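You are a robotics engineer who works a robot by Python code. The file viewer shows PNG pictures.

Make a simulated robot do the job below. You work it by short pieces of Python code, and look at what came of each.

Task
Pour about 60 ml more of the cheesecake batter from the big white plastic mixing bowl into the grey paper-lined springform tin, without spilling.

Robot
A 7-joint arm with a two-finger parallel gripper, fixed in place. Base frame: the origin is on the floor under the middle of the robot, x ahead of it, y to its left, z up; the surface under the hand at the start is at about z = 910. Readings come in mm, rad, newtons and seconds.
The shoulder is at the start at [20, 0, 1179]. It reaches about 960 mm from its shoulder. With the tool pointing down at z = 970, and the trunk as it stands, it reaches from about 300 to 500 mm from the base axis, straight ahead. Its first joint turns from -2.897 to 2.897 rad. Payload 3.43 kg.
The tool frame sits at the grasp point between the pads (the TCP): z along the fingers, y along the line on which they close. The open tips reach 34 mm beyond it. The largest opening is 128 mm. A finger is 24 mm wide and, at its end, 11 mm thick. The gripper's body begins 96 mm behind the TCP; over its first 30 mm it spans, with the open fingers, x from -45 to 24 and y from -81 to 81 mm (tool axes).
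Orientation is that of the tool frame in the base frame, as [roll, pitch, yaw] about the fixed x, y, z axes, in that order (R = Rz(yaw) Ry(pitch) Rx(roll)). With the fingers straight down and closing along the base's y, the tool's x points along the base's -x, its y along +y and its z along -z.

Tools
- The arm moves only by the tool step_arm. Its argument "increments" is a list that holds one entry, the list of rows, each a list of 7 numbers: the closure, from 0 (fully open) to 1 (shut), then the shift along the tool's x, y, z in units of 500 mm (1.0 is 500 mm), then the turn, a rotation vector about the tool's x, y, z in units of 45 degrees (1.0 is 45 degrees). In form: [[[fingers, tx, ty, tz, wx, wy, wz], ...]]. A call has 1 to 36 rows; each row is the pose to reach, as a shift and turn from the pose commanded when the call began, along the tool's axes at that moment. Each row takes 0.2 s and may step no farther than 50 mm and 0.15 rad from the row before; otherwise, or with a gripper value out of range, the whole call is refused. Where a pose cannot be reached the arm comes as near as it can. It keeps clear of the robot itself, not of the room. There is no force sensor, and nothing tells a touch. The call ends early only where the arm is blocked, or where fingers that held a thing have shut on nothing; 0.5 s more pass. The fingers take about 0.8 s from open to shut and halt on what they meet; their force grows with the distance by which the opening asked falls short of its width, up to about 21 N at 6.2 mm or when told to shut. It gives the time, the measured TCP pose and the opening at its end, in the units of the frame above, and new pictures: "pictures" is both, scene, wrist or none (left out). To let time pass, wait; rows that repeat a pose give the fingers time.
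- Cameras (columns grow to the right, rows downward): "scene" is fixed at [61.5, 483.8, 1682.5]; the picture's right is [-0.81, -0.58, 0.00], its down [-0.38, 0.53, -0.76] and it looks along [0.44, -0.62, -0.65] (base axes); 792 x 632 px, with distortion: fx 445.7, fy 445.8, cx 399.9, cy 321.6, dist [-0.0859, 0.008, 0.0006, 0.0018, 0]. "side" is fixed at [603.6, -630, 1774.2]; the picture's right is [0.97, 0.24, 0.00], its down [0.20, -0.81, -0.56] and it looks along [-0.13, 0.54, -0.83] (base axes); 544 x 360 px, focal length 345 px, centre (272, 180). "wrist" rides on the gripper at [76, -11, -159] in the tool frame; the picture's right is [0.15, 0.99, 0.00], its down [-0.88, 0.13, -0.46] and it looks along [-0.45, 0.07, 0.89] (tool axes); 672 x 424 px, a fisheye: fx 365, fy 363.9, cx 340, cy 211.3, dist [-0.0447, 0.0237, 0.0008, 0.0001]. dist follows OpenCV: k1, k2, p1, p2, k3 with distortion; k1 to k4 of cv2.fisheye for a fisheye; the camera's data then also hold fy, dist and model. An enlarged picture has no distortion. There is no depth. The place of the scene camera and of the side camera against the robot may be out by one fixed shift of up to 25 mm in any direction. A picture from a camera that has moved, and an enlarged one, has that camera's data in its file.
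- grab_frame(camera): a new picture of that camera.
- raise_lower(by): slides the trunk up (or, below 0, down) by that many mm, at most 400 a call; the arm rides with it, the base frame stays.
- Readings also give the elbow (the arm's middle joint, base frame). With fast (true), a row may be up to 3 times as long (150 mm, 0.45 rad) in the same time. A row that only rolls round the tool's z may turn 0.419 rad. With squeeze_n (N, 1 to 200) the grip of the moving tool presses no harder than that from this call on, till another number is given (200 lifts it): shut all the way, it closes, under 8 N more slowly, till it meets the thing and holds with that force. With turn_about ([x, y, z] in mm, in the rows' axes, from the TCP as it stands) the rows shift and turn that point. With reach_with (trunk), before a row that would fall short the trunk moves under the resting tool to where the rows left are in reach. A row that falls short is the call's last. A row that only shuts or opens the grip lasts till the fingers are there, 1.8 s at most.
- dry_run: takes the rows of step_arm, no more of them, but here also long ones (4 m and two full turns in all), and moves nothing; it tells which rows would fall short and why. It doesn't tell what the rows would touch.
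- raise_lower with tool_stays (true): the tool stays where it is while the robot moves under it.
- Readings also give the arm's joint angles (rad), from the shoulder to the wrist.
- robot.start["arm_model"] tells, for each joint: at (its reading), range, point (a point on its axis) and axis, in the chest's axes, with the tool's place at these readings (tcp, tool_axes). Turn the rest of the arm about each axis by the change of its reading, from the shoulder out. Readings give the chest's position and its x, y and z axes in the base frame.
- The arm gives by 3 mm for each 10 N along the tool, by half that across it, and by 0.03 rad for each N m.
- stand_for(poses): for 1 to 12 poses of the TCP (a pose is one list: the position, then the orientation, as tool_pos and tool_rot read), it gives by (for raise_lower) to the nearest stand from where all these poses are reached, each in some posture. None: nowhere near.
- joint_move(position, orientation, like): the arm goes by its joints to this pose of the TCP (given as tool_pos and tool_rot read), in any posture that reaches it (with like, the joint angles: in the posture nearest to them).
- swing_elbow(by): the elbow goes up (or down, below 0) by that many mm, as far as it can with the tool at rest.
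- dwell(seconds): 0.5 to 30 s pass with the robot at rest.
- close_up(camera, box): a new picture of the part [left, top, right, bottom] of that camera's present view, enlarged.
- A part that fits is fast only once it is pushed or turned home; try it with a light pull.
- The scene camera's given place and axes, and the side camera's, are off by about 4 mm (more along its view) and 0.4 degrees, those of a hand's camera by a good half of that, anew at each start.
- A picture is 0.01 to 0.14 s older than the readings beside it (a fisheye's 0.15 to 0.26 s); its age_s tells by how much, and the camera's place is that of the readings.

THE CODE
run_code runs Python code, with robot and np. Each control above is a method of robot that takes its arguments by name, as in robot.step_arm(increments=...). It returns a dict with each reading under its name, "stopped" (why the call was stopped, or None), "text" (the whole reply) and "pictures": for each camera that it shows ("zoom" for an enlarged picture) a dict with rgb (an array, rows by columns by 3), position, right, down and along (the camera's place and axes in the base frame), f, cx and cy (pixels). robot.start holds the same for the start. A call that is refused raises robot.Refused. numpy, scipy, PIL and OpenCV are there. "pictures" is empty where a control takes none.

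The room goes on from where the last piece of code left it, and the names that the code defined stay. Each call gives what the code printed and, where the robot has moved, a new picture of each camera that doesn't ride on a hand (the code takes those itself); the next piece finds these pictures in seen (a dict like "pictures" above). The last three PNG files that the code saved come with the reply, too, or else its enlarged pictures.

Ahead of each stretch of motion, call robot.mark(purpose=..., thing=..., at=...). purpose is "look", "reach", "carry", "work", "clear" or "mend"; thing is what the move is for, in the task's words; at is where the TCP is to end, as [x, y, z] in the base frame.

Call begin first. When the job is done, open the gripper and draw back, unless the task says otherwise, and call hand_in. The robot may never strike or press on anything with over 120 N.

Request:
begin()

```text
The code runs in /workdir/runs/start0.
t: 0.0
tool_pos: [397.7, -144.6, 1212.5]
tool_rot: [3.14, 0.0, -3.141]
finger_gap: 127.9
joint angles: [0.319, 0.068, -0.049, 1.812, 0.003, 1.262, -0.37]
elbow: [76.7, -21.3, 1535.9]
trunk travel left (down, up): [-243.0, 81.0]
chest position: [-1.2, -0.5, 1180.2]
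chest axes: [[1.0, 0.0, 0.0], [0.0, 1.0, 0.0], [0.0, 0.0, 1.0]]
at 0 s; pictures: scene, side
```

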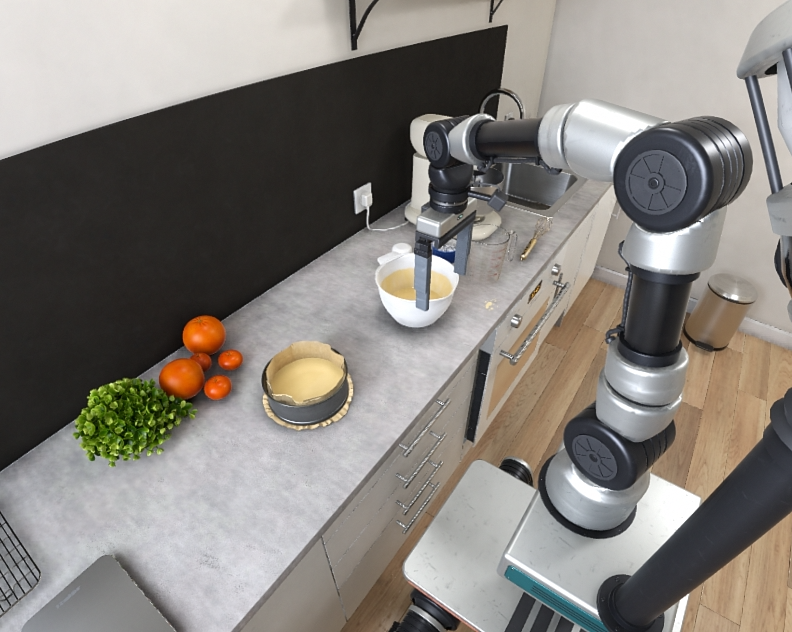

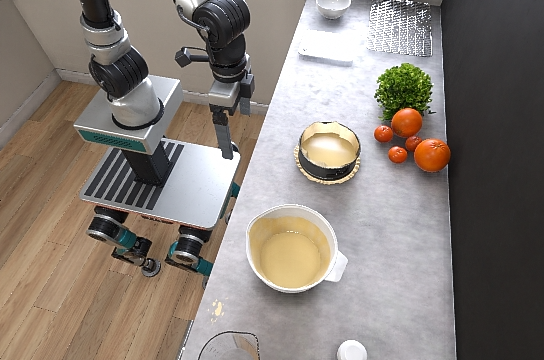

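```python
from PIL import Image
import json
print({k:v for k,v in robot.start.items() if k!='pictures'})
def sv(p,name):
    Image.fromarray(np.asarray(p['rgb']).astype(np.uint8)).save(name)
def info(p): return {k:v for k,v in p.items() if k!='rgb'}
Z={}
for n,c,b in [('side_bowl','side',[230,190,365,305]),('scene_bowl','scene',[360,225,480,340]),('side_tin','side',[280,105,380,195])]:
    r=robot.close_up(camera=c,box=b); Z[n]=r['pictures']['zoom']; sv(Z[n],n+'.png'); print(n,Z[n]['rgb'].shape,info(Z[n]))
```

```text
{'stopped': None, 'text': 't: 0.0\ntool_pos: [397.7, -144.6, 1212.5]\ntool_rot: [3.14, 0.0, -3.141]\nfinger_gap: 127.9\njoint angles: [0.319, 0.068, -0.049, 1.812, 0.003, 1.262, -0.37]\nelbow: [76.7, -21.3, 1535.9]\ntrunk travel left (down, up): [-243.0, 81.0]\nchest position: [-1.2, -0.5, 1180.2]\nchest axes: [[1.0, 0.0, 0.0], [0.0, 1.0, 0.0], [0.0, 0.0, 1.0]]', 't': 0.0, 'tool_pos': [397.7, -144.6, 1212.5], 'tool_rot': [3.14, 0.0, -3.141], 'finger_gap': 127.9, 'joint angles': [0.319, 0.068, -0.049, 1.812, 0.003, 1.262, -0.37], 'elbow': [76.7, -21.3, 1535.9], 'trunk travel left (down, up)': [-243.0, 81.0], 'chest position': [-1.2, -0.5, 1180.2], 'chest axes': [[1.0, 0.0, 0.0], [0.0, 1.0, 0.0], [0.0, 0.0, 1.0]], 'arm_model': {'at': [0.32009, 0.06807, -0.04887, 1.81218, 0.00349, 1.2617, -0.36966], 'range': [[-2.86234, 2.86234], [-1.46608, 2.05949], [-2.56563, 2.56563], [0.03491, 2.56563], [-2.86234, 2.86234], [-2.00713, 2.00713], [-3.00197, 3.00197]], 'point': [[20.0, 0.0, -150.0], [20.0, 0.0, 0.0], [27.0, -2.3, 107.8], [76.7, -20.7, 356.7], [186.5, -63.1, 356.9], [397.8, -145.0, 284.5], [397.8, -145.0, 214.5]], 'axis': [[0.0, 0.0, -1.0], [0.3146, 0.9492, 0.0], [0.0645, -0.0214, 0.9977], [0.3605, 0.9328, -0.0033], [0.8881, -0.3443, -0.3044], [0.3615, 0.9324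, 0.0], [-0.0001, 0.0, -1.0]], 'slides': [False, False, False, False, False, False, False], 'tcp': [397.8, -145.0, 33.5], 'tool_axes': [[-1.0, 0.0001, 0.0001], [0.0001, 1.0, 0.0], [-0.0001, 0.0, -1.0]]}}
side_bowl (360, 544, 3) {'position': array([ 603.6, -630. , 1774.2]), 'right': array([0.971 , 0.2389, 0.    ]), 'down': array([ 0.1982, -0.8056, -0.5584]), 'along': array([-0.1334,  0.5422, -0.8296]), 'f': 1079.4, 'cx': 192.2, 'cy': -31.3, 'age_s': 0.089}
scene_bowl (632, 792, 3) {'position': array([  61.5,  483.8, 1682.5]), 'right': array([-0.8144, -0.5803,  0.    ]), 'down': array([-0.379 ,  0.5318, -0.7573]), 'along': array([ 0.4395, -0.6167, -0.6531]), 'f': 2435.8, 'cx': 285.5, 'cy': 531.3, 'age_s': 0.119}
side_tin (360, 544, 3) {'position': array([ 603.6, -630. , 1774.2]), 'right': array([0.971 , 0.2389, 0.    ]), 'down': array([ 0.1982, -0.8056, -0.5584]), 'along': array([-0.1334,  0.5422, -0.8296]), 'f': 1379.3, 'cx': 40.0, 'cy': 300.0, 'age_s': 0.089}
at 0 s; pictures: side_bowl.png, scene_bowl.png, side_tin.png
```

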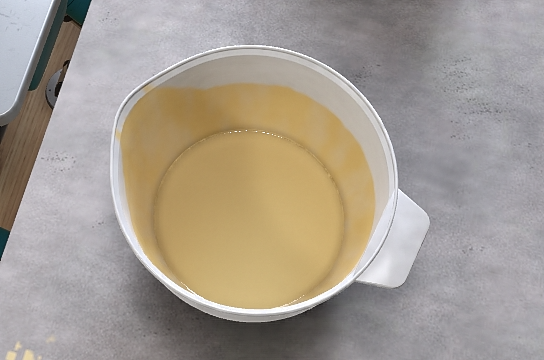

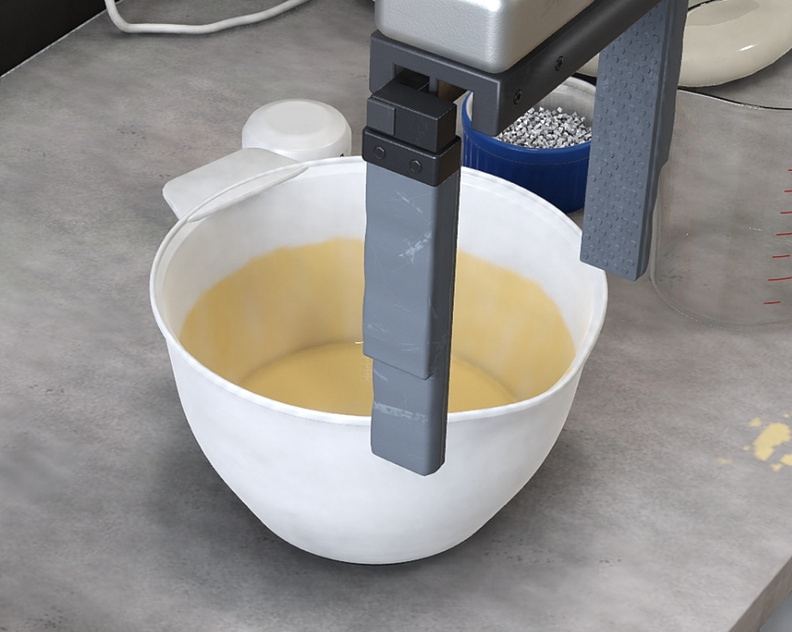

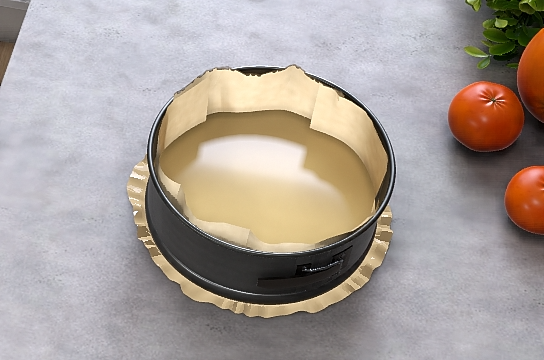

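```python
r=robot.grab_frame(camera='wrist'); W0=r['pictures']['wrist']; sv(W0,'w0.png'); print(info(W0))
for n,c,b in [('scene_tin','scene',[250,330,370,440]),('side_all','side',[180,80,480,360])]:
    r=robot.close_up(camera=c,box=b); Z[n]=r['pictures']['zoom']; sv(Z[n],n+'.png'); print(n,Z[n]['rgb'].shape,info(Z[n]))
```

```text
{'position': array([ 321.3, -155.4, 1372. ]), 'right': array([-0.1475,  0.989 ,  0.0011]), 'down': array([0.8804, 0.1308, 0.4558]), 'along': array([ 0.4507,  0.0682, -0.8901]), 'f': 365.0, 'cx': 340.0, 'cy': 211.3, 'fy': 363.9, 'dist': array([-0.0447,  0.0237,  0.0008,  0.0001]), 'model': 'fisheye', 'age_s': 0.176}
scene_tin (632, 792, 3) {'position': array([  61.5,  483.8, 1682.5]), 'right': array([-0.8144, -0.5803,  0.    ]), 'down': array([-0.379 ,  0.5318, -0.7573]), 'along': array([ 0.4395, -0.6167, -0.6531]), 'f': 2517.4, 'cx': 911.4, 'cy': -47.8, 'age_s': 0.119}
side_all (360, 544, 3) {'position': array([ 603.6, -630. , 1774.2]), 'right': array([0.971 , 0.2389, 0.    ]), 'down': array([ 0.1982, -0.8056, -0.5584]), 'along': array([-0.1334,  0.5422, -0.8296]), 'f': 443.3, 'cx': 197.4, 'cy': 128.6, 'age_s': 0.089}
at 0 s; pictures: w0.png, scene_tin.png, side_all.png
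```

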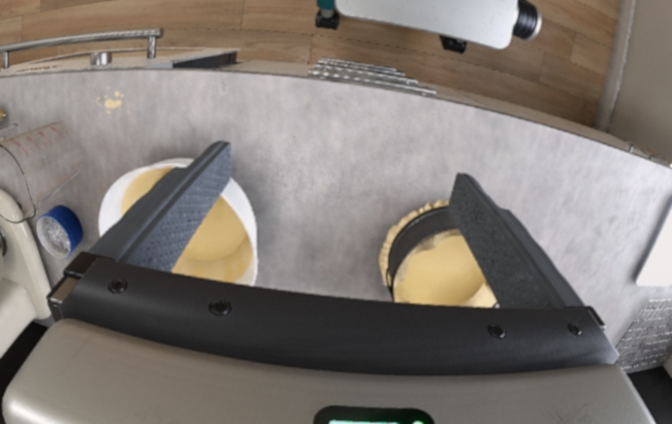

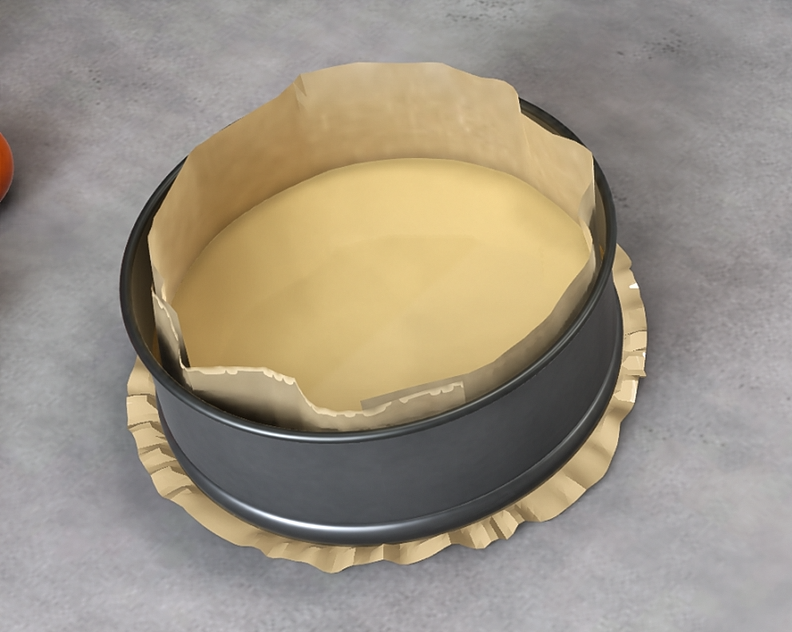

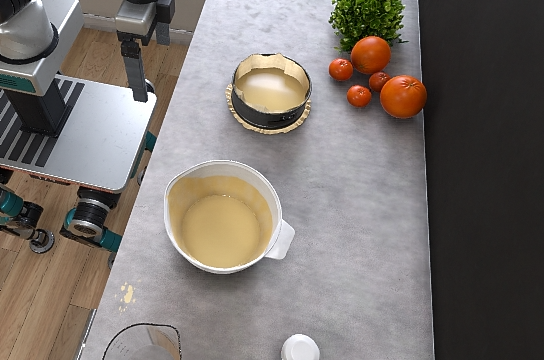

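```python
import cv2
from scipy.spatial.transform import Rotation as Rot
from scipy.optimize import least_squares
def camR(p): 
    M=np.array([p['right'],p['down'],p['along']],float)
    u,s,vt=np.linalg.svd(M); return u@vt
def proj(p,X):
    X=np.atleast_2d(np.array(X,float)); c=(X-np.array(p['position']))@camR(p).T
    K=np.array([[p['f'],0,p['cx']],[0,p.get('fy',p['f']),p['cy']],[0,0,1.]])
    if p.get('model')=='fisheye':
        r=np.hypot(c[:,0],c[:,1]); th=np.arctan2(r,c[:,2]); k=p['dist']
        td=th*(1+k[0]*th**2+k[1]*th**4+k[2]*th**6+k[3]*th**8)
        return np.c_[K[0,0]*td*c[:,0]/r+K[0,2],K[1,1]*td*c[:,1]/r+K[1,2]]
    if 'dist' in p and p['dist'] is not None:
        return cv2.projectPoints(c,np.zeros(3),np.zeros(3),K,np.array(p['dist'],float))[0][:,0]
    return np.c_[K[0,0]*c[:,0]/c[:,2]+K[0,2],K[1,1]*c[:,1]/c[:,2]+K[1,2]]
def ray(p,uv):
    uv=np.atleast_2d(np.array(uv,float))
    K=np.array([[p['f'],0,p['cx']],[0,p.get('fy',p['f']),p['cy']],[0,0,1.]])
    if p.get('model')=='fisheye':
        n=cv2.fisheye.undistortPoints(uv[:,None],K,np.array(p['dist'],float))[:,0]
    elif 'dist' in p and p['dist'] is not None:
        n=cv2.undistortPoints(uv[:,None],K,np.array(p['dist'],float))[:,0]
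    else: n=np.c_[(uv[:,0]-K[0,2])/K[0,0],(uv[:,1]-K[1,2])/K[1,1]]
    d=np.c_[n,np.ones(len(n))]@camR(p); return d/np.linalg.norm(d,axis=1)[:,None]
def onz(p,uv,z):
    d=ray(p,uv); o=np.array(p['position']); return o+d*((z-o[2])/d[:,2])[:,None]
def tri(obs):
    A=np.zeros((3,3));b=np.zeros(3);L=[]
    for p,uv in obs:
        d=ray(p,uv)[0];o=np.array(p['position']);M=np.eye(3)-np.outer(d,d);A+=M;b+=M@o;L.append((M,o))
    X=np.linalg.solve(A,b); return X.round(1),[round(float(np.linalg.norm(M@(X-o))),1) for M,o in L]
def zoom(n,c,b,scale=1):
    r=robot.close_up(camera=c,box=b); Z[n]=r['pictures']['zoom']
    im=Image.fromarray(Z[n]['rgb']); 
    if scale!=1: im=im.resize((im.width*scale,im.height*scale),Image.LANCZOS)
    im.save(n+'.png'); return Z[n]
print(tri([(Z['side_bowl'],(429,218)),(Z['scene_bowl'],(163,186))]))
print(tri([(Z['side_bowl'],(402,286)),(Z['scene_bowl'],(248,148))]))
print(tri([(Z['side_bowl'],(120,106)),(Z['scene_bowl'],(574,372))]))
zoom('side_handle','side',[305,235,365,295],2)
zoom('scene_handle','scene',[370,235,430,285])
zoom('side_spout','side',[235,200,305,260],2)
```

```text
(array([ 701.7, -311.6, 1027.8]), [0.5, 0.5])
(array([ 689.3, -365.3, 1027. ]), [0.4, 0.4])
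(array([ 458.4, -284.9, 1037.1]), [3.9, 3.9])
at 0 s; pictures: side_handle.png, scene_handle.png, side_spout.png
```

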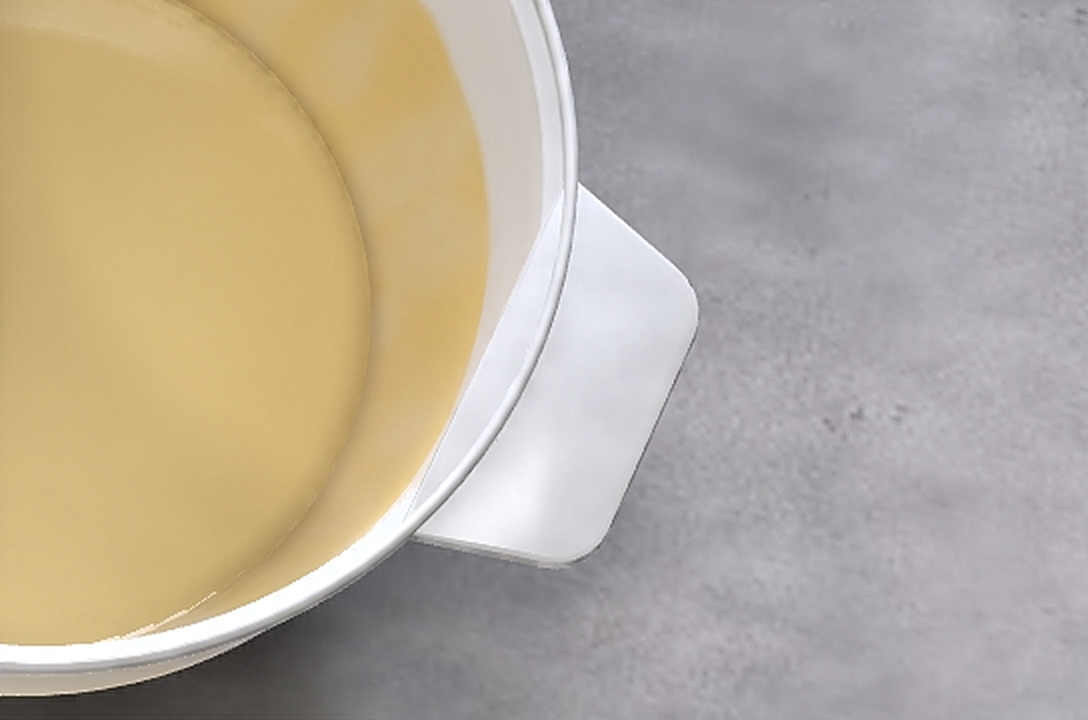

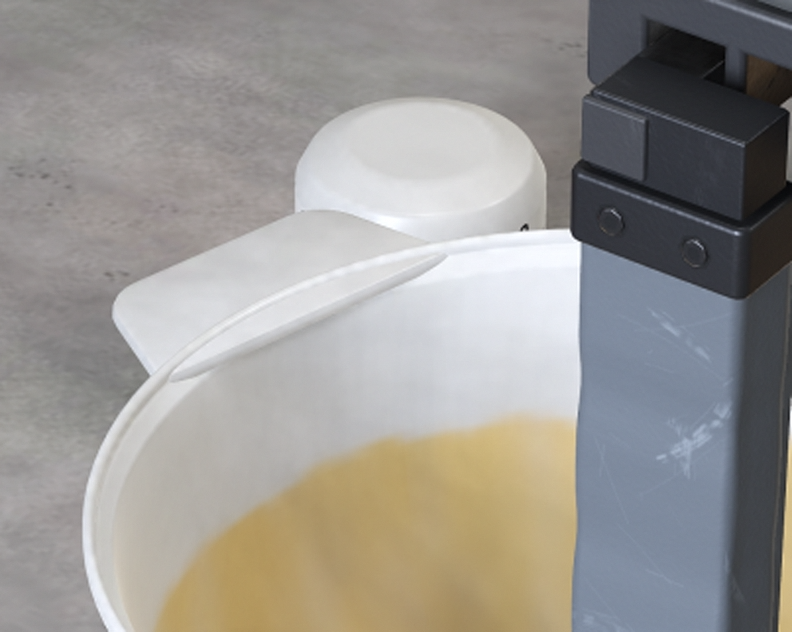

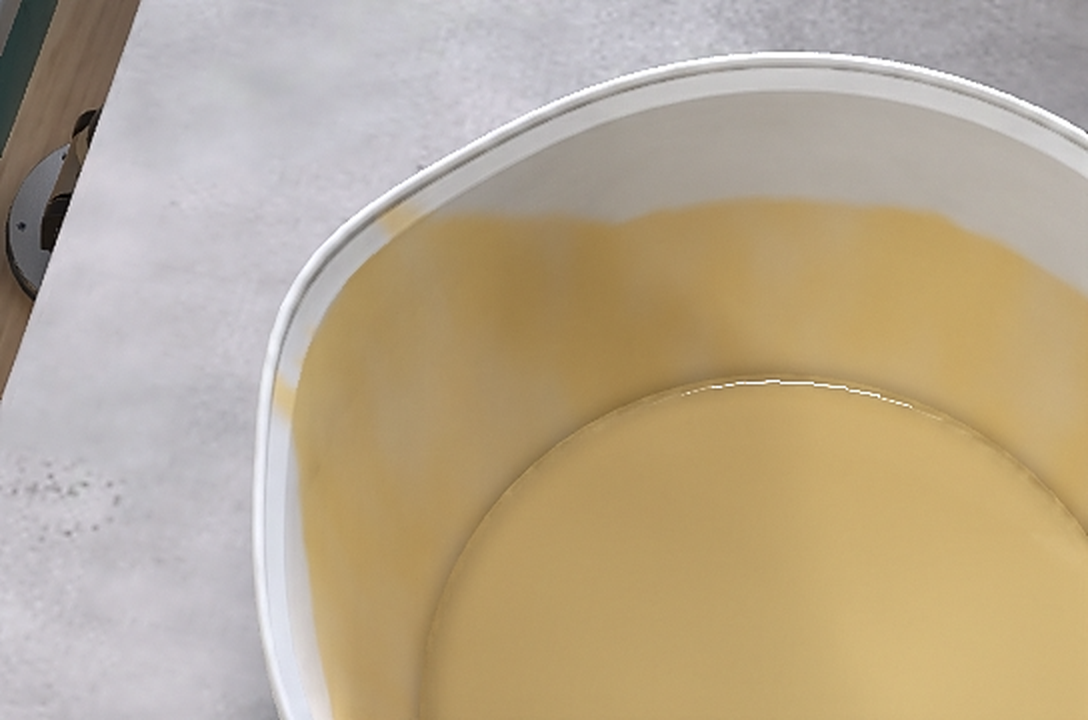

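```python
from PIL import ImageDraw
def overlay(p,name,sets,scale=1,lines=False):
    im=Image.fromarray(p['rgb']).resize((p['rgb'].shape[1]*scale,p['rgb'].shape[0]*scale),Image.LANCZOS); d=ImageDraw.Draw(im)
    for X,col in sets:
        uv=(proj(p,X)+0.5)*scale-0.5
        for u,v in uv: d.ellipse([u-1.2,v-1.2,u+1.2,v+1.2],fill=col)
    im.save(name)
T0=np.array([397.7,-144.6,1212.5])
tips=np.array([T0+[sx*12,sy*w,-34] for sx in(-1,1) for sy in(-1,1) for w in(64,75)])
p=zoom('scene_f','scene',[400,240,485,320]); overlay(p,'scene_f.png',[(tips,'red')])
p=zoom('side_f','side',[195,90,275,170]); overlay(p,'side_f.png',[(tips,'red')],2)
overlay(W0,'w0.png',[(tips,'red')],2)
print(tips); print(proj(Z['scene_f'],tips)); print(proj(Z['side_f'],tips)*2)
```

```text
[[ 385.7 -208.6 1178.5]
 [ 385.7 -219.6 1178.5]
 [ 385.7  -80.6 1178.5]
 [ 385.7  -69.6 1178.5]
 [ 409.7 -208.6 1178.5]
 [ 409.7 -219.6 1178.5]
 [ 409.7  -80.6 1178.5]
 [ 409.7  -69.6 1178.5]]
[[596.68632048 218.15345172]
 [617.36037365 198.71478487]
 [330.95665587 468.0043339 ]
 [305.7123819  491.74012618]
 [515.14586902 188.05550464]
 [536.18576834 169.063589  ]
 [245.03915176 431.87054918]
 [219.41041161 455.00463665]]
[[419.11694948 603.45489853]
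 [404.51923713 638.67749145]
 [573.39074395 231.2100612 ]
 [585.44058493 202.13518745]
 [513.7799434  622.29244553]
 [499.87960918 657.81820078]
 [660.62548917 246.99219487]
 [672.09066462 217.69009246]]
at 0 s; pictures: scene_f.png, side_f.png, w0.png
```

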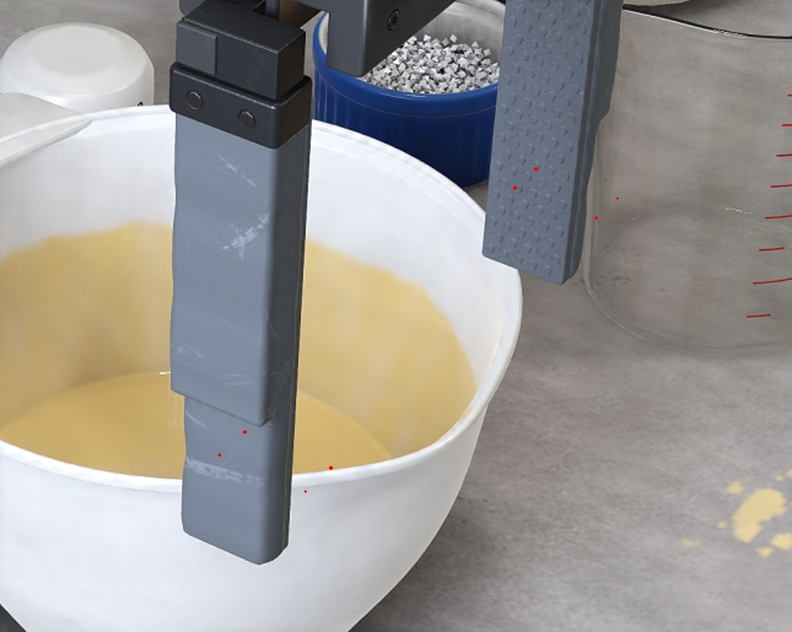

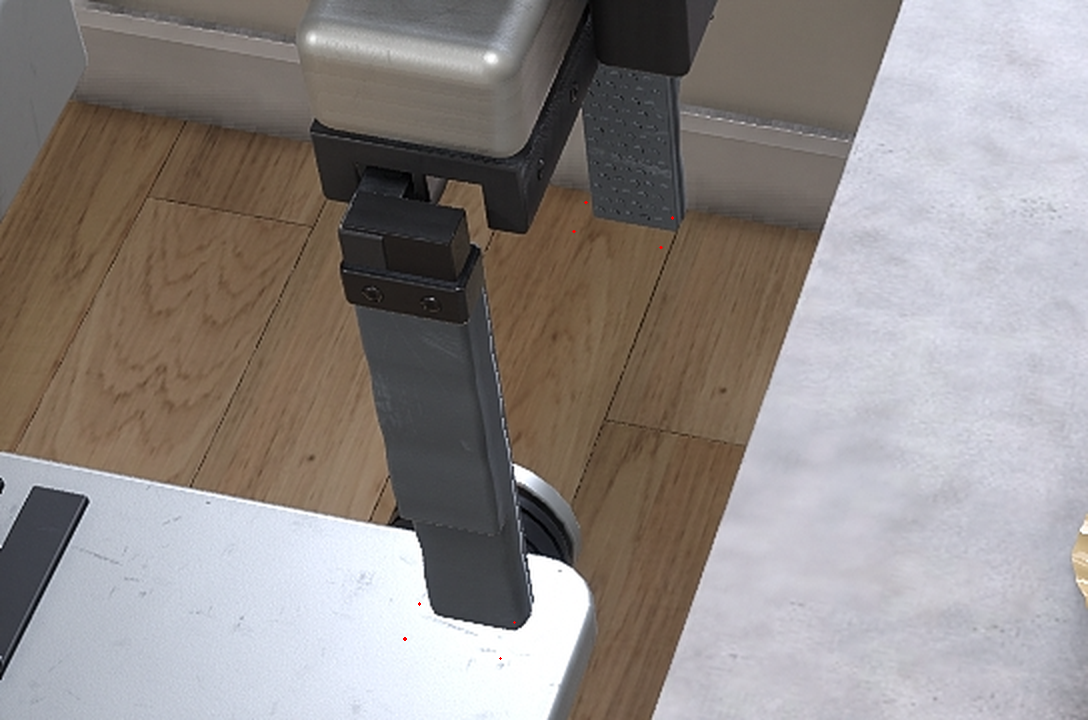

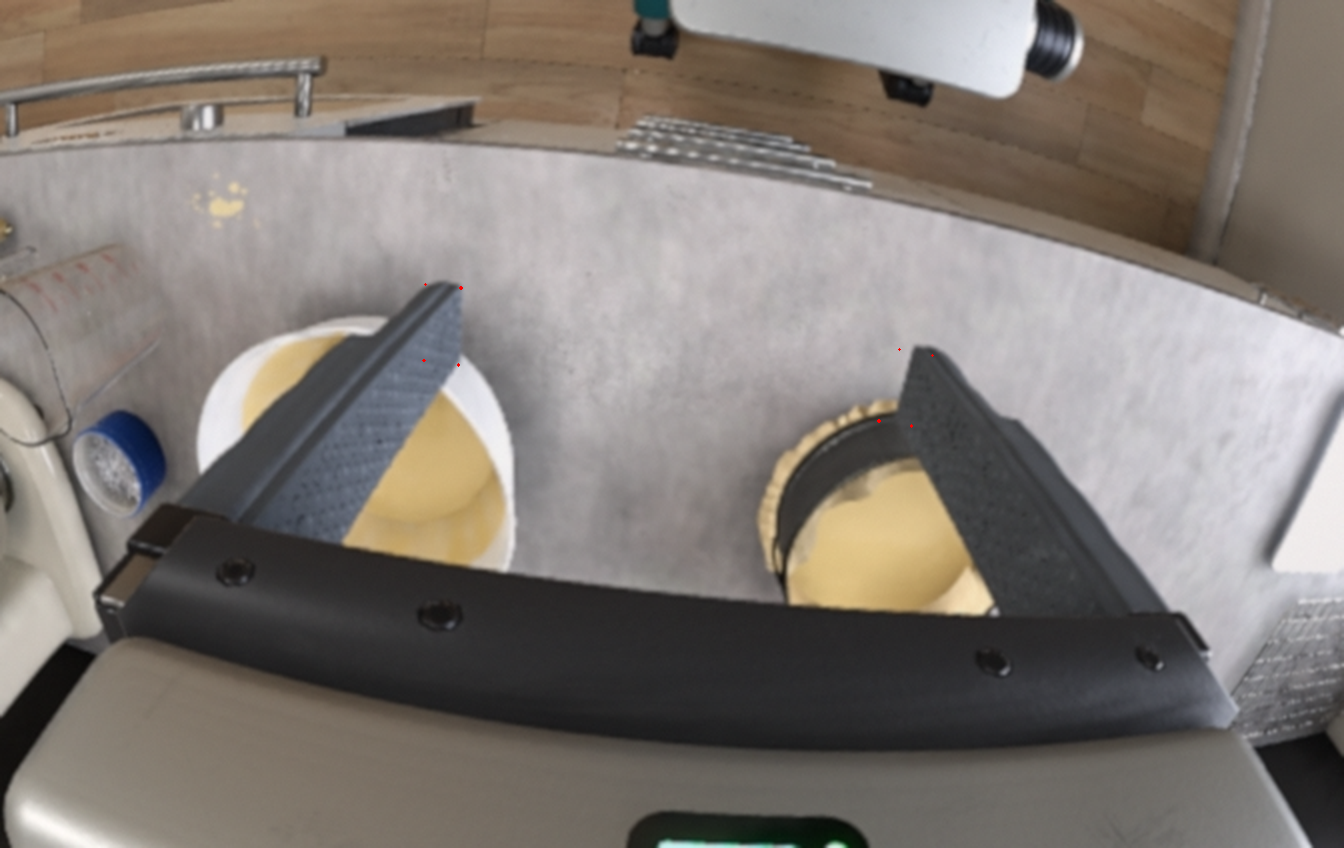

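```python
obs_sc=[(0,(564,285)),(4,(482,254)),(2,(289,545)),(3,(264,566)),(7,(180,530))]
obs_sd=[(1,(428,612)),(5,(522,632)),(2,(594,215)),(6,(678,231))]
def res(s):
    r=[]
    for i,uv in obs_sc: r+=list((proj(Z['scene_f'],tips[i]+s)[0]-uv)/Z['scene_f']['f']*850)
    for i,uv in obs_sd: r+=list((proj(Z['side_f'],tips[i]+s)[0]-np.array(uv)/2)/Z['side_f']['f']*780)
    return np.array(r)
o=least_squares(res,np.zeros(3)); print(o.x,o.fun.round(1))
S=o.x.copy()
def cor(p):
    q=dict(p)
    if p.get('model')!='fisheye' and p['position'][2]>1600 : q['position']=np.array(p['position'])-S
    return q
p=zoom('scene_spot','scene',[465,280,515,325]); p=zoom('side_spot','side',[195,290,245,330],2)
p=zoom('wrist_spot','wrist',[70,70,160,135])
print(info(p))
```

```text
[ -0.61432284  16.98549113 -11.07219058] [-0.4  0.1 -0.3  0.1  0.7 -0.5  0.6  0.4  0.  -0.1  0.5 -0.   0.3 -0.4
 -0.3  0.2  0.1  0. ]
{'position': array([ 321.3, -155.4, 1372. ]), 'right': array([-0.1475,  0.989 ,  0.0011]), 'down': array([0.8804, 0.1308, 0.4558]), 'along': array([ 0.4507,  0.0682, -0.8901]), 'f': 1466.0, 'cx': 1484.0, 'cy': 897.8, 'age_s': 0.176}
at 0 s; pictures: scene_spot.png, side_spot.png, wrist_spot.png
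```

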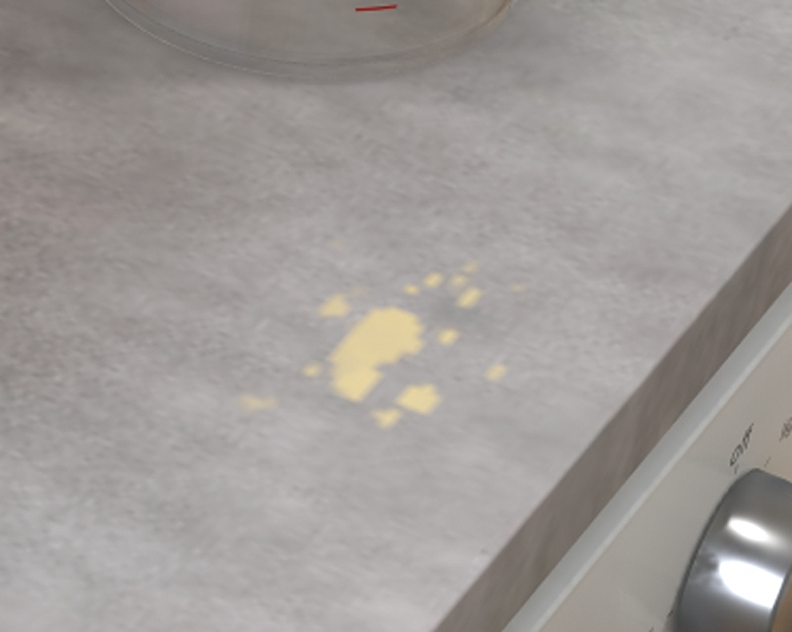

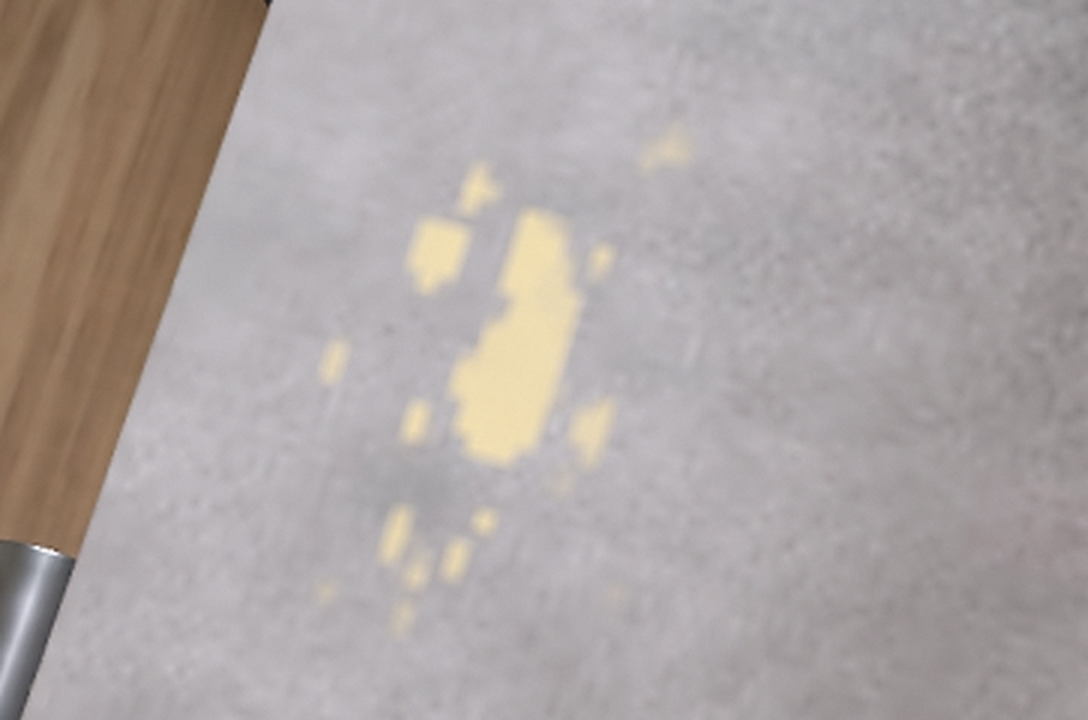

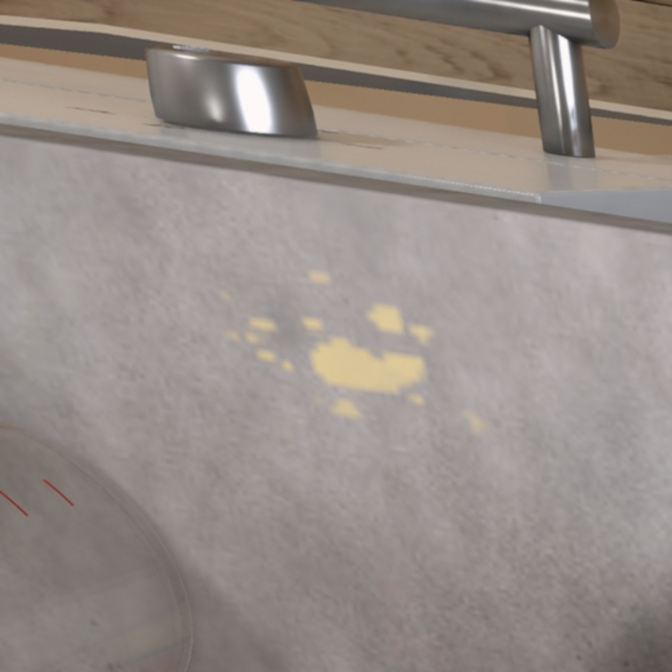

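```python
spots=[((419,399),(438,254),(386,318)),((496,372),(334,362),(319,277)),((334,306),(594,430),(345,409)),((412,290),(485,521),(288,366)),((312,371),(602,260),(416,399))]
for a,b,c in spots:
    b=np.array(b)/2
    print(tri([(cor(Z['scene_spot']),a),(cor(Z['side_spot']),b)]),tri([(cor(Z['scene_spot']),a),(cor(Z['side_spot']),b),(Z['wrist_spot'],c)]),onz(Z['wrist_spot'],c,910).round(1))
p=zoom('side_bowl2','side',[240,198,352,298],2); print(info(p))
p=zoom('scene_bowl2','scene',[370,240,465,332],2); print(info(p))
p=zoom('wrist_bowl','wrist',[90,140,270,300],1); print(info(p))
```

```text
(array([ 412.9, -467. ,  910.5]), [0.3, 0.3]) (array([ 412.9, -467.1,  910.6]), [0.4, 0.3, 0.2]) [[ 413.2 -467.8  910. ]]
(array([ 403.9, -483.9,  910.7]), [0.3, 0.3]) (array([ 404. , -484. ,  910.9]), [0.5, 0.3, 0.3]) [[ 404.4 -484.9  910. ]]
(array([ 440.9, -483.9,  911. ]), [0.3, 0.3]) (array([ 441.1, -484. ,  911.2]), [0.5, 0.2, 0.3]) [[ 441.7 -484.9  910. ]]
(array([ 430.4, -498.5,  910.8]), [0.4, 0.4]) (array([ 430.6, -498.5,  910.9]), [0.7, 0.2, 0.5]) [[ 431.4 -499.2  910. ]]
(array([ 434.9, -462.5,  910.6]), [0.3, 0.3]) (array([ 435. , -462.5,  910.7]), [0.5, 0.3, 0.3]) [[ 435.5 -463.2  910. ]]
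{'position': array([ 603.6, -630. , 1774.2]), 'right': array([0.971 , 0.2389, 0.    ]), 'down': array([ 0.1982, -0.8056, -0.5584]), 'along': array([-0.1334,  0.5422, -0.8296]), 'f': 1241.4, 'cx': 185.6, 'cy': -64.8, 'age_s': 0.089}
{'position': array([  61.5,  483.8, 1682.5]), 'right': array([-0.8144, -0.5803,  0.    ]), 'down': array([-0.379 ,  0.5318, -0.7573]), 'along': array([ 0.4395, -0.6167, -0.6531]), 'f': 3051.5, 'cx': 274.9, 'cy': 560.9, 'age_s': 0.119}
{'position': array([ 321.3, -155.4, 1372. ]), 'right': array([-0.1475,  0.989 ,  0.0011]), 'down': array([0.8804, 0.1308, 0.4558]), 'along': array([ 0.4507,  0.0682, -0.8901]), 'f': 1010.2, 'cx': 868.2, 'cy': 304.3, 'age_s': 0.176}
at 0 s; pictures: side_bowl2.png, scene_bowl2.png, wrist_bowl.png
```

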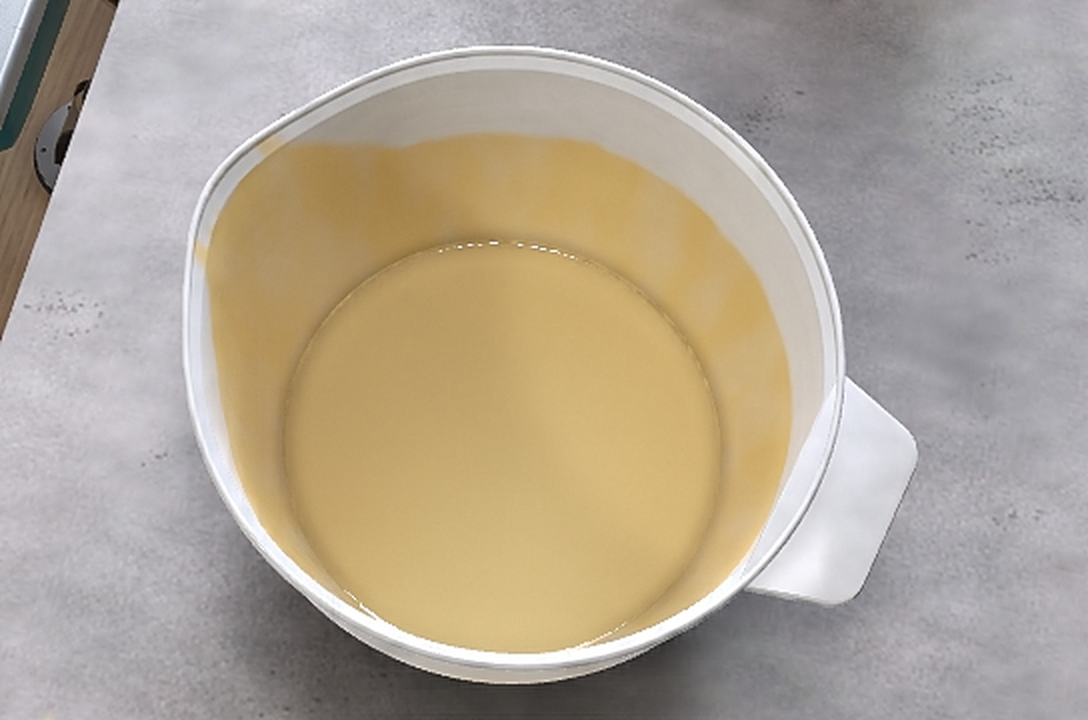

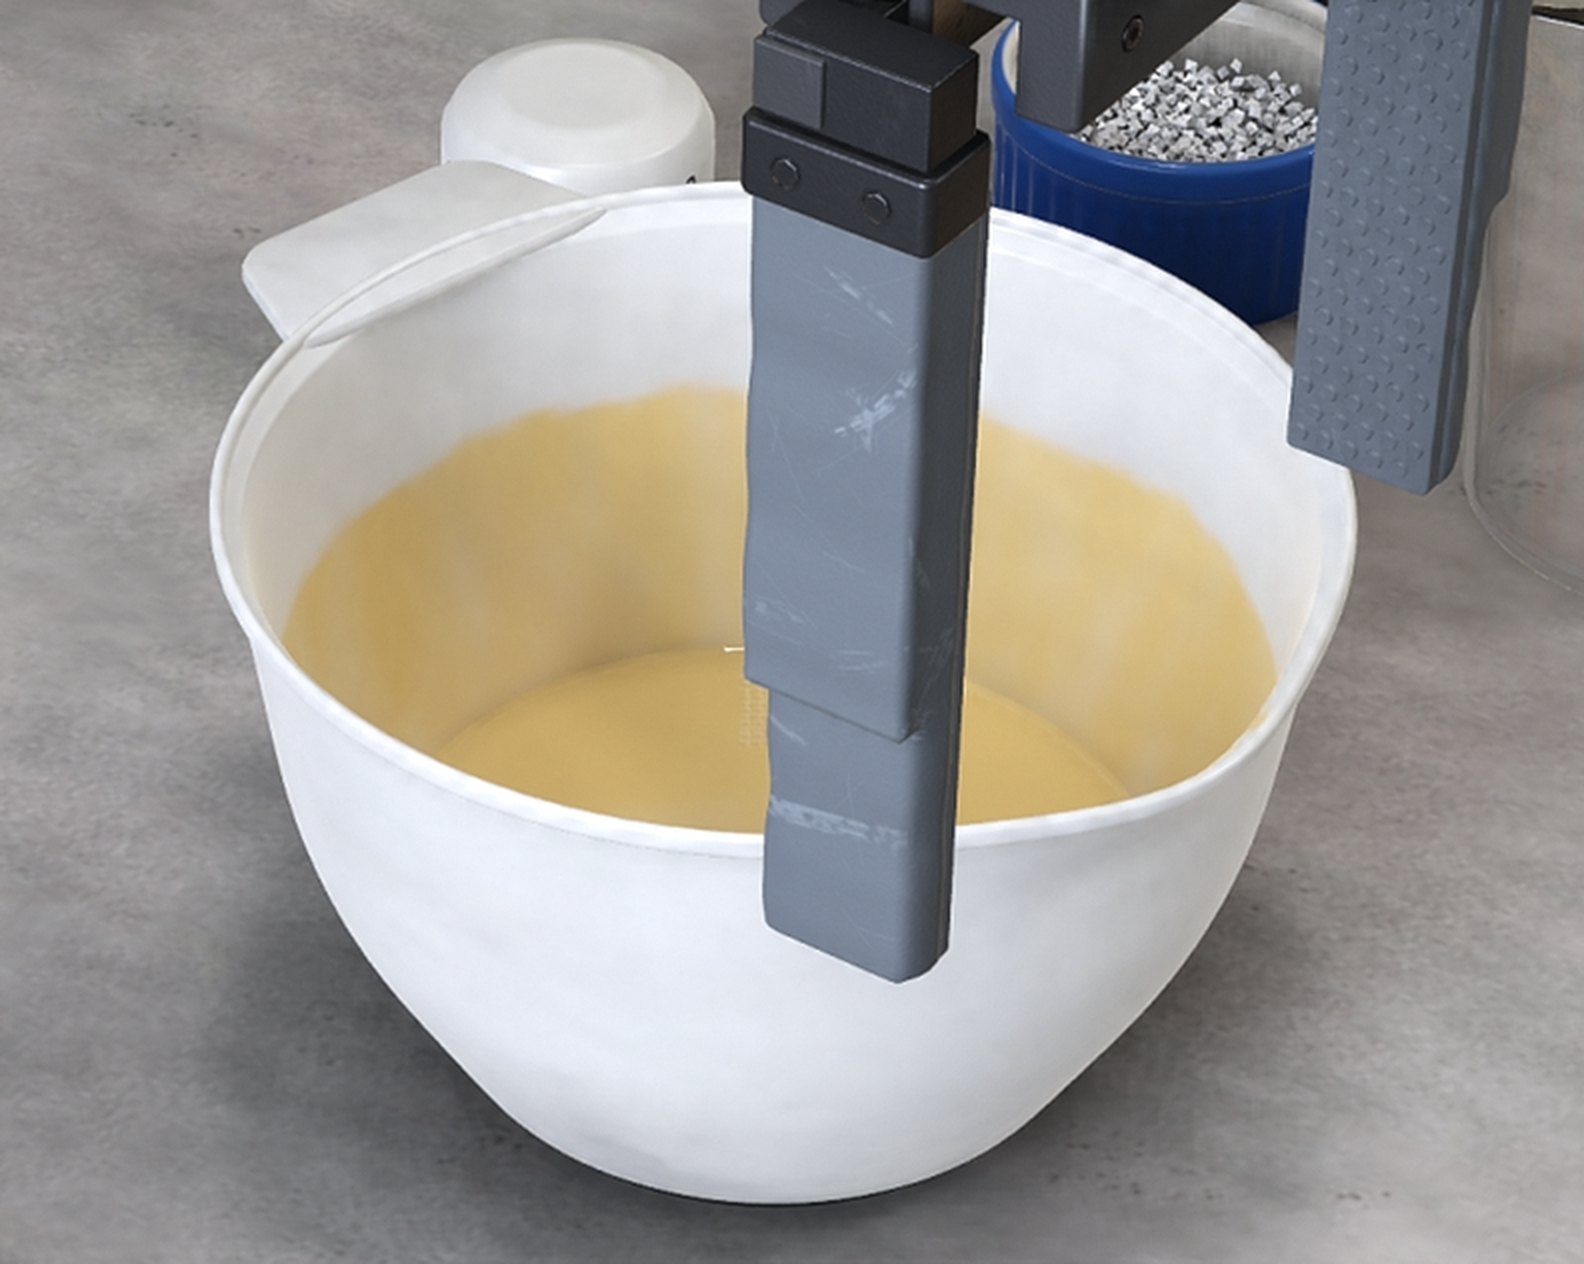

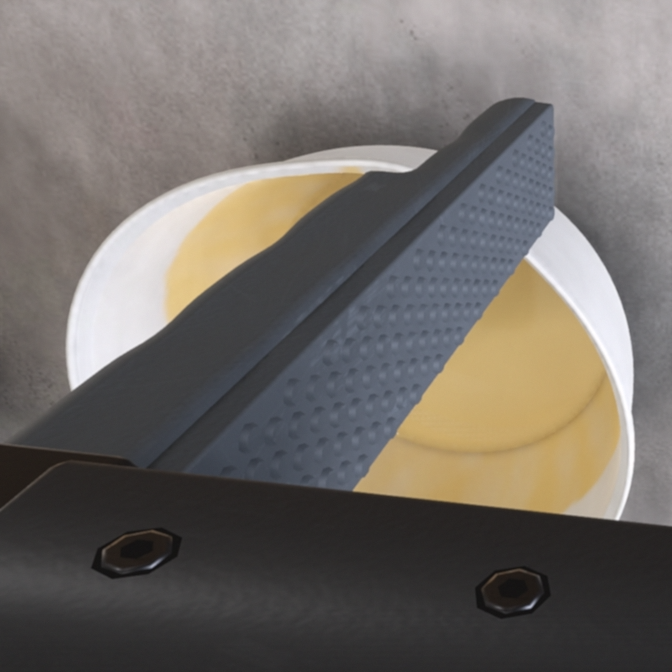

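```python
sd=cor(Z['side_bowl2']); sc=cor(Z['scene_bowl2']); wb=Z['wrist_bowl']
rim_sd=np.array([(510,45),(600,54),(680,92),(750,145),(805,220),(838,300),(846,370),(836,450),(805,520),(750,587),(680,635),(600,661),(530,668),(450,658),(370,631),(300,590),(235,520),(197,440),(183,360),(185,280),(192,220),(210,180),(240,148),(300,108),(370,72),(440,52)])/2-0.25
rim_sc=np.array([(210,500),(225,425),(280,345),(400,260),(520,215),(620,192),(730,181),(1000,208),(1100,243),(1200,300),(1280,372),(1355,500),(1355,560),(1330,640),(1295,710),(1240,775),(1150,817),(1050,838),(970,848),(750,855),(650,848),(550,827),(450,793),(350,737),(280,677),(230,600)])/2-0.25
for z in(1036,1038,1040,1042,1044):
    out=[]
    for p,u in((sd,rim_sd[list(range(0,17))]),(sc,rim_sc[[0,1,2,3,4,5,6,7,8,9,10,19,20,21,22,23,24,25]])):
        X=onz(p,u,z)
        o=least_squares(lambda c:np.hypot(X[:,0]-c[0],X[:,1]-c[1])-c[2],[570,-330,100]); out.append((o.x.round(1),o.fun.std().round(2)))
    print(z,out)
liq_sd=np.array([(500,240),(440,246),(380,272),(330,313),(298,365),(284,430),(292,500),(318,558),(560,247),(620,274),(670,316),(705,372),(722,440),(715,505),(690,565),(650,612)])/2-0.25
liq_sc=np.array([(440,755),(500,708),(570,675),(650,655),(730,646),(980,685),(1050,725),(1120,782)])/2-0.25
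liq_w=np.array([(400,436),(440,449),(480,454),(520,447),(560,427),(590,400),(603,380)])
for z in(940,944,948,952,956,960):
    X=onz(sd,liq_sd,z); o=least_squares(lambda c:np.hypot(X[:,0]-c[0],X[:,1]-c[1])-c[2],[570,-330,70]);c=o.x
    Y=onz(sc,liq_sc,z);W=onz(wb,liq_w,z)
    print(z,c.round(1),o.fun.std().round(2),(np.hypot(Y[:,0]-c[0],Y[:,1]-c[1])-c[2]).round(1),(np.hypot(W[:,0]-c[0],W[:,1]-c[1])-c[2]).round(1))
```

```text
1036 [(array([ 571.1, -321.3,  107.4]), np.float64(0.64)), (array([ 573.8, -325.6,  108.5]), np.float64(1.23))]
1038 [(array([ 571.2, -322.2,  107.1]), np.float64(0.64)), (array([ 572.3, -323.2,  108.2]), np.float64(1.22))]
1040 [(array([ 571.3, -323.1,  106.8]), np.float64(0.64)), (array([ 570.7, -320.8,  107.8]), np.float64(1.22))]
1042 [(array([ 571.4, -323.9,  106.5]), np.float64(0.64)), (array([ 569.2, -318.3,  107.5]), np.float64(1.21))]
1044 [(array([ 571.5, -324.8,  106.3]), np.float64(0.63)), (array([ 567.6, -315.9,  107.2]), np.float64(1.21))]
940 [ 571.7 -319.9   78.1] 0.29 [ 4.2  7.2  9.4 10.4 11.1 10.9  8.6  7.1] [6.3 6.8 7.1 5.1 2.3 1.1 0.6]
944 [ 571.8 -321.4   77.7] 0.29 [1.2 2.8 4.1 4.4 4.8 5.  3.4 3.1] [2.5 3.6 4.7 3.6 2.1 2.1 2.3]
948 [ 572.  -323.    77.3] 0.29 [-1.5 -1.2 -1.  -1.5 -1.6 -0.9 -1.7 -0.5] [-1.2  0.5  2.4  2.4  2.1  3.2  4. ]
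952 [ 572.1 -324.5   76.9] 0.29 [-3.7 -4.9 -5.9 -7.3 -7.9 -6.6 -6.4 -3.7] [-4.8 -2.4  0.3  1.3  2.3  4.5  5.9]
956 [ 572.3 -326.1   76.6] 0.29 [ -5.3  -8.2 -10.6 -12.9 -14.2 -12.3 -10.9  -6.5] [-8.4 -5.2 -1.6  0.5  2.8  6.   8. ]
960 [ 572.5 -327.6   76.2] 0.29 [ -6.4 -11.  -14.8 -18.4 -20.4 -17.7 -15.   -8.8] [-11.9  -7.9  -3.3  -0.2   3.4   7.7  10.1]
at 0 s; pictures: none, as the robot has not moved
```

```python
C=np.array([571.5,-322.5]); ZT=910.7
def pol(X): return np.c_[np.degrees(np.arctan2(X[:,1]-C[1],X[:,0]-C[0])),np.hypot(X[:,0]-C[0],X[:,1]-C[1])].round(1)
print(pol(onz(sd,rim_sd,1039)).tolist()); print(pol(onz(sc,rim_sc,1039)).tolist())
print('tab',pol(onz(sd,np.array([(847,376),(912,430),(917,455),(865,585),(835,604),(748,590)])/2,1038)).tolist())
# silhouette -> outer profile
silL=np.array([(250,645),(260,710),(278,790),(305,865),(345,935),(400,1005),(450,1060),(500,1110),(560,1152),(640,1187),(720,1201),(780,1203)])/2-0.25
silR=np.array([(1293,720),(1275,790),(1248,860),(1205,935),(1150,1005),(1100,1060),(1040,1120),(980,1160),(900,1190),(840,1200)])/2-0.25
hs=np.arange(0,130,5.)
from scipy.interpolate import CubicSpline
def dens(u):
    t=np.r_[0,np.cumsum(np.linalg.norm(np.diff(u,axis=0),axis=1))]; return CubicSpline(t,u)(np.linspace(0,t[-1],300))
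for h in hs:
    print(h,[round(float(pol(onz(sc,dens(u),ZT+h))[:,1].min()),1) for u in(silL,silR)], pol(onz(wb,dens(np.array([(560,210),(595,255),(620,315),(633,380)])),ZT+h))[:,1].min(), pol(onz(sd,dens(np.array([(330,620),(380,653),(450,677),(520,684),(590,673),(640,655)])/2),ZT+h))[:,1].min())
p=zoom('side_tin2','side',[290,115,366,188],2); print(info(p))
p=zoom('scene_tin2','scene',[255,335,360,432],2); print(info(p))
```

```text
[[102.7, 106.8], [86.1, 108.4], [69.8, 106.5], [53.5, 106.4], [36.1, 105.6], [20.0, 106.2], [7.0, 106.4], [-7.7, 107.1], [-21.3, 107.3], [-36.3, 107.6], [-50.4, 107.7], [-64.1, 107.2], [-75.4, 106.9], [-88.3, 106.3], [-101.9, 106.4], [-115.1, 107.3], [-131.1, 107.4], [-146.5, 106.8], [-161.2, 106.5], [-176.0, 108.2], [173.0, 112.6], [165.0, 113.9], [157.3, 112.2], [144.3, 108.0], [129.6, 106.7], [115.9, 106.3]]
[[36.5, 106.6], [23.2, 107.3], [7.8, 107.6], [-12.2, 108.1], [-27.4, 108.2], [-38.9, 108.8], [-50.7, 109.1], [-79.5, 109.1], [-91.6, 108.0], [-106.2, 106.0], [-121.7, 104.8], [-145.5, 106.7], [-155.9, 106.8], [-169.7, 108.0], [178.7, 111.7], [167.7, 116.0], [157.5, 115.5], [148.2, 112.6], [140.9, 110.6], [120.9, 108.9], [111.8, 109.7], [102.2, 109.6], [91.7, 109.5], [79.0, 108.6], [67.4, 108.0], [53.7, 107.0]]
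tab [[6.1, 107.0], [-0.8, 128.8], [-4.2, 131.6], [-24.3, 132.5], [-29.0, 128.9], [-36.7, 107.9]]
0.0 [54.5, 55.1] 64.6 75.2
5.0 [60.2, 60.6] 67.1 76.6
10.0 [65.5, 66.1] 69.6 78.0
15.0 [68.8, 69.4] 72.1 79.5
20.0 [71.9, 72.2] 74.6 80.9
25.0 [74.9, 74.9] 77.1 82.3
30.0 [77.8, 77.6] 79.7 83.8
35.0 [80.8, 80.3] 82.1 85.2
40.0 [83.6, 82.9] 84.3 86.6
45.0 [86.4, 85.5] 86.3 88.1
50.0 [89.0, 87.9] 88.3 89.5
55.0 [91.3, 90.1] 90.2 90.9
60.0 [93.3, 92.1] 92.0 92.4
65.0 [94.9, 93.8] 93.8 93.7
70.0 [96.2, 95.2] 95.5 94.9
75.0 [97.2, 96.3] 97.1 96.2
80.0 [98.0, 97.2] 98.6 97.4
85.0 [98.7, 97.9] 100.1 98.6
90.0 [99.2, 98.4] 101.6 99.7
95.0 [99.7, 98.9] 103.0 100.9
100.0 [100.2, 99.9] 104.3 102.0
105.0 [100.6, 101.3] 105.8 103.2
110.0 [101.5, 103.1] 107.4 104.4
115.0 [102.8, 105.4] 109.0 105.6
120.0 [104.6, 107.9] 110.7 106.8
125.0 [106.7, 110.9] 112.5 108.0
{'position': array([ 603.6, -630. , 1774.2]), 'right': array([0.971 , 0.2389, 0.    ]), 'down': array([ 0.1982, -0.8056, -0.5584]), 'along': array([-0.1334,  0.5422, -0.8296]), 'f': 1700.5, 'cx': -4.2, 'cy': 320.5, 'age_s': 0.089}
{'position': array([  61.5,  483.8, 1682.5]), 'right': array([-0.8144, -0.5803,  0.    ]), 'down': array([-0.379 ,  0.5318, -0.7573]), 'along': array([ 0.4395, -0.6167, -0.6531]), 'f': 2857.2, 'cx': 996.0, 'cy': -86.1, 'age_s': 0.119}
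at 0 s; pictures: side_tin2.png, scene_tin2.png
```

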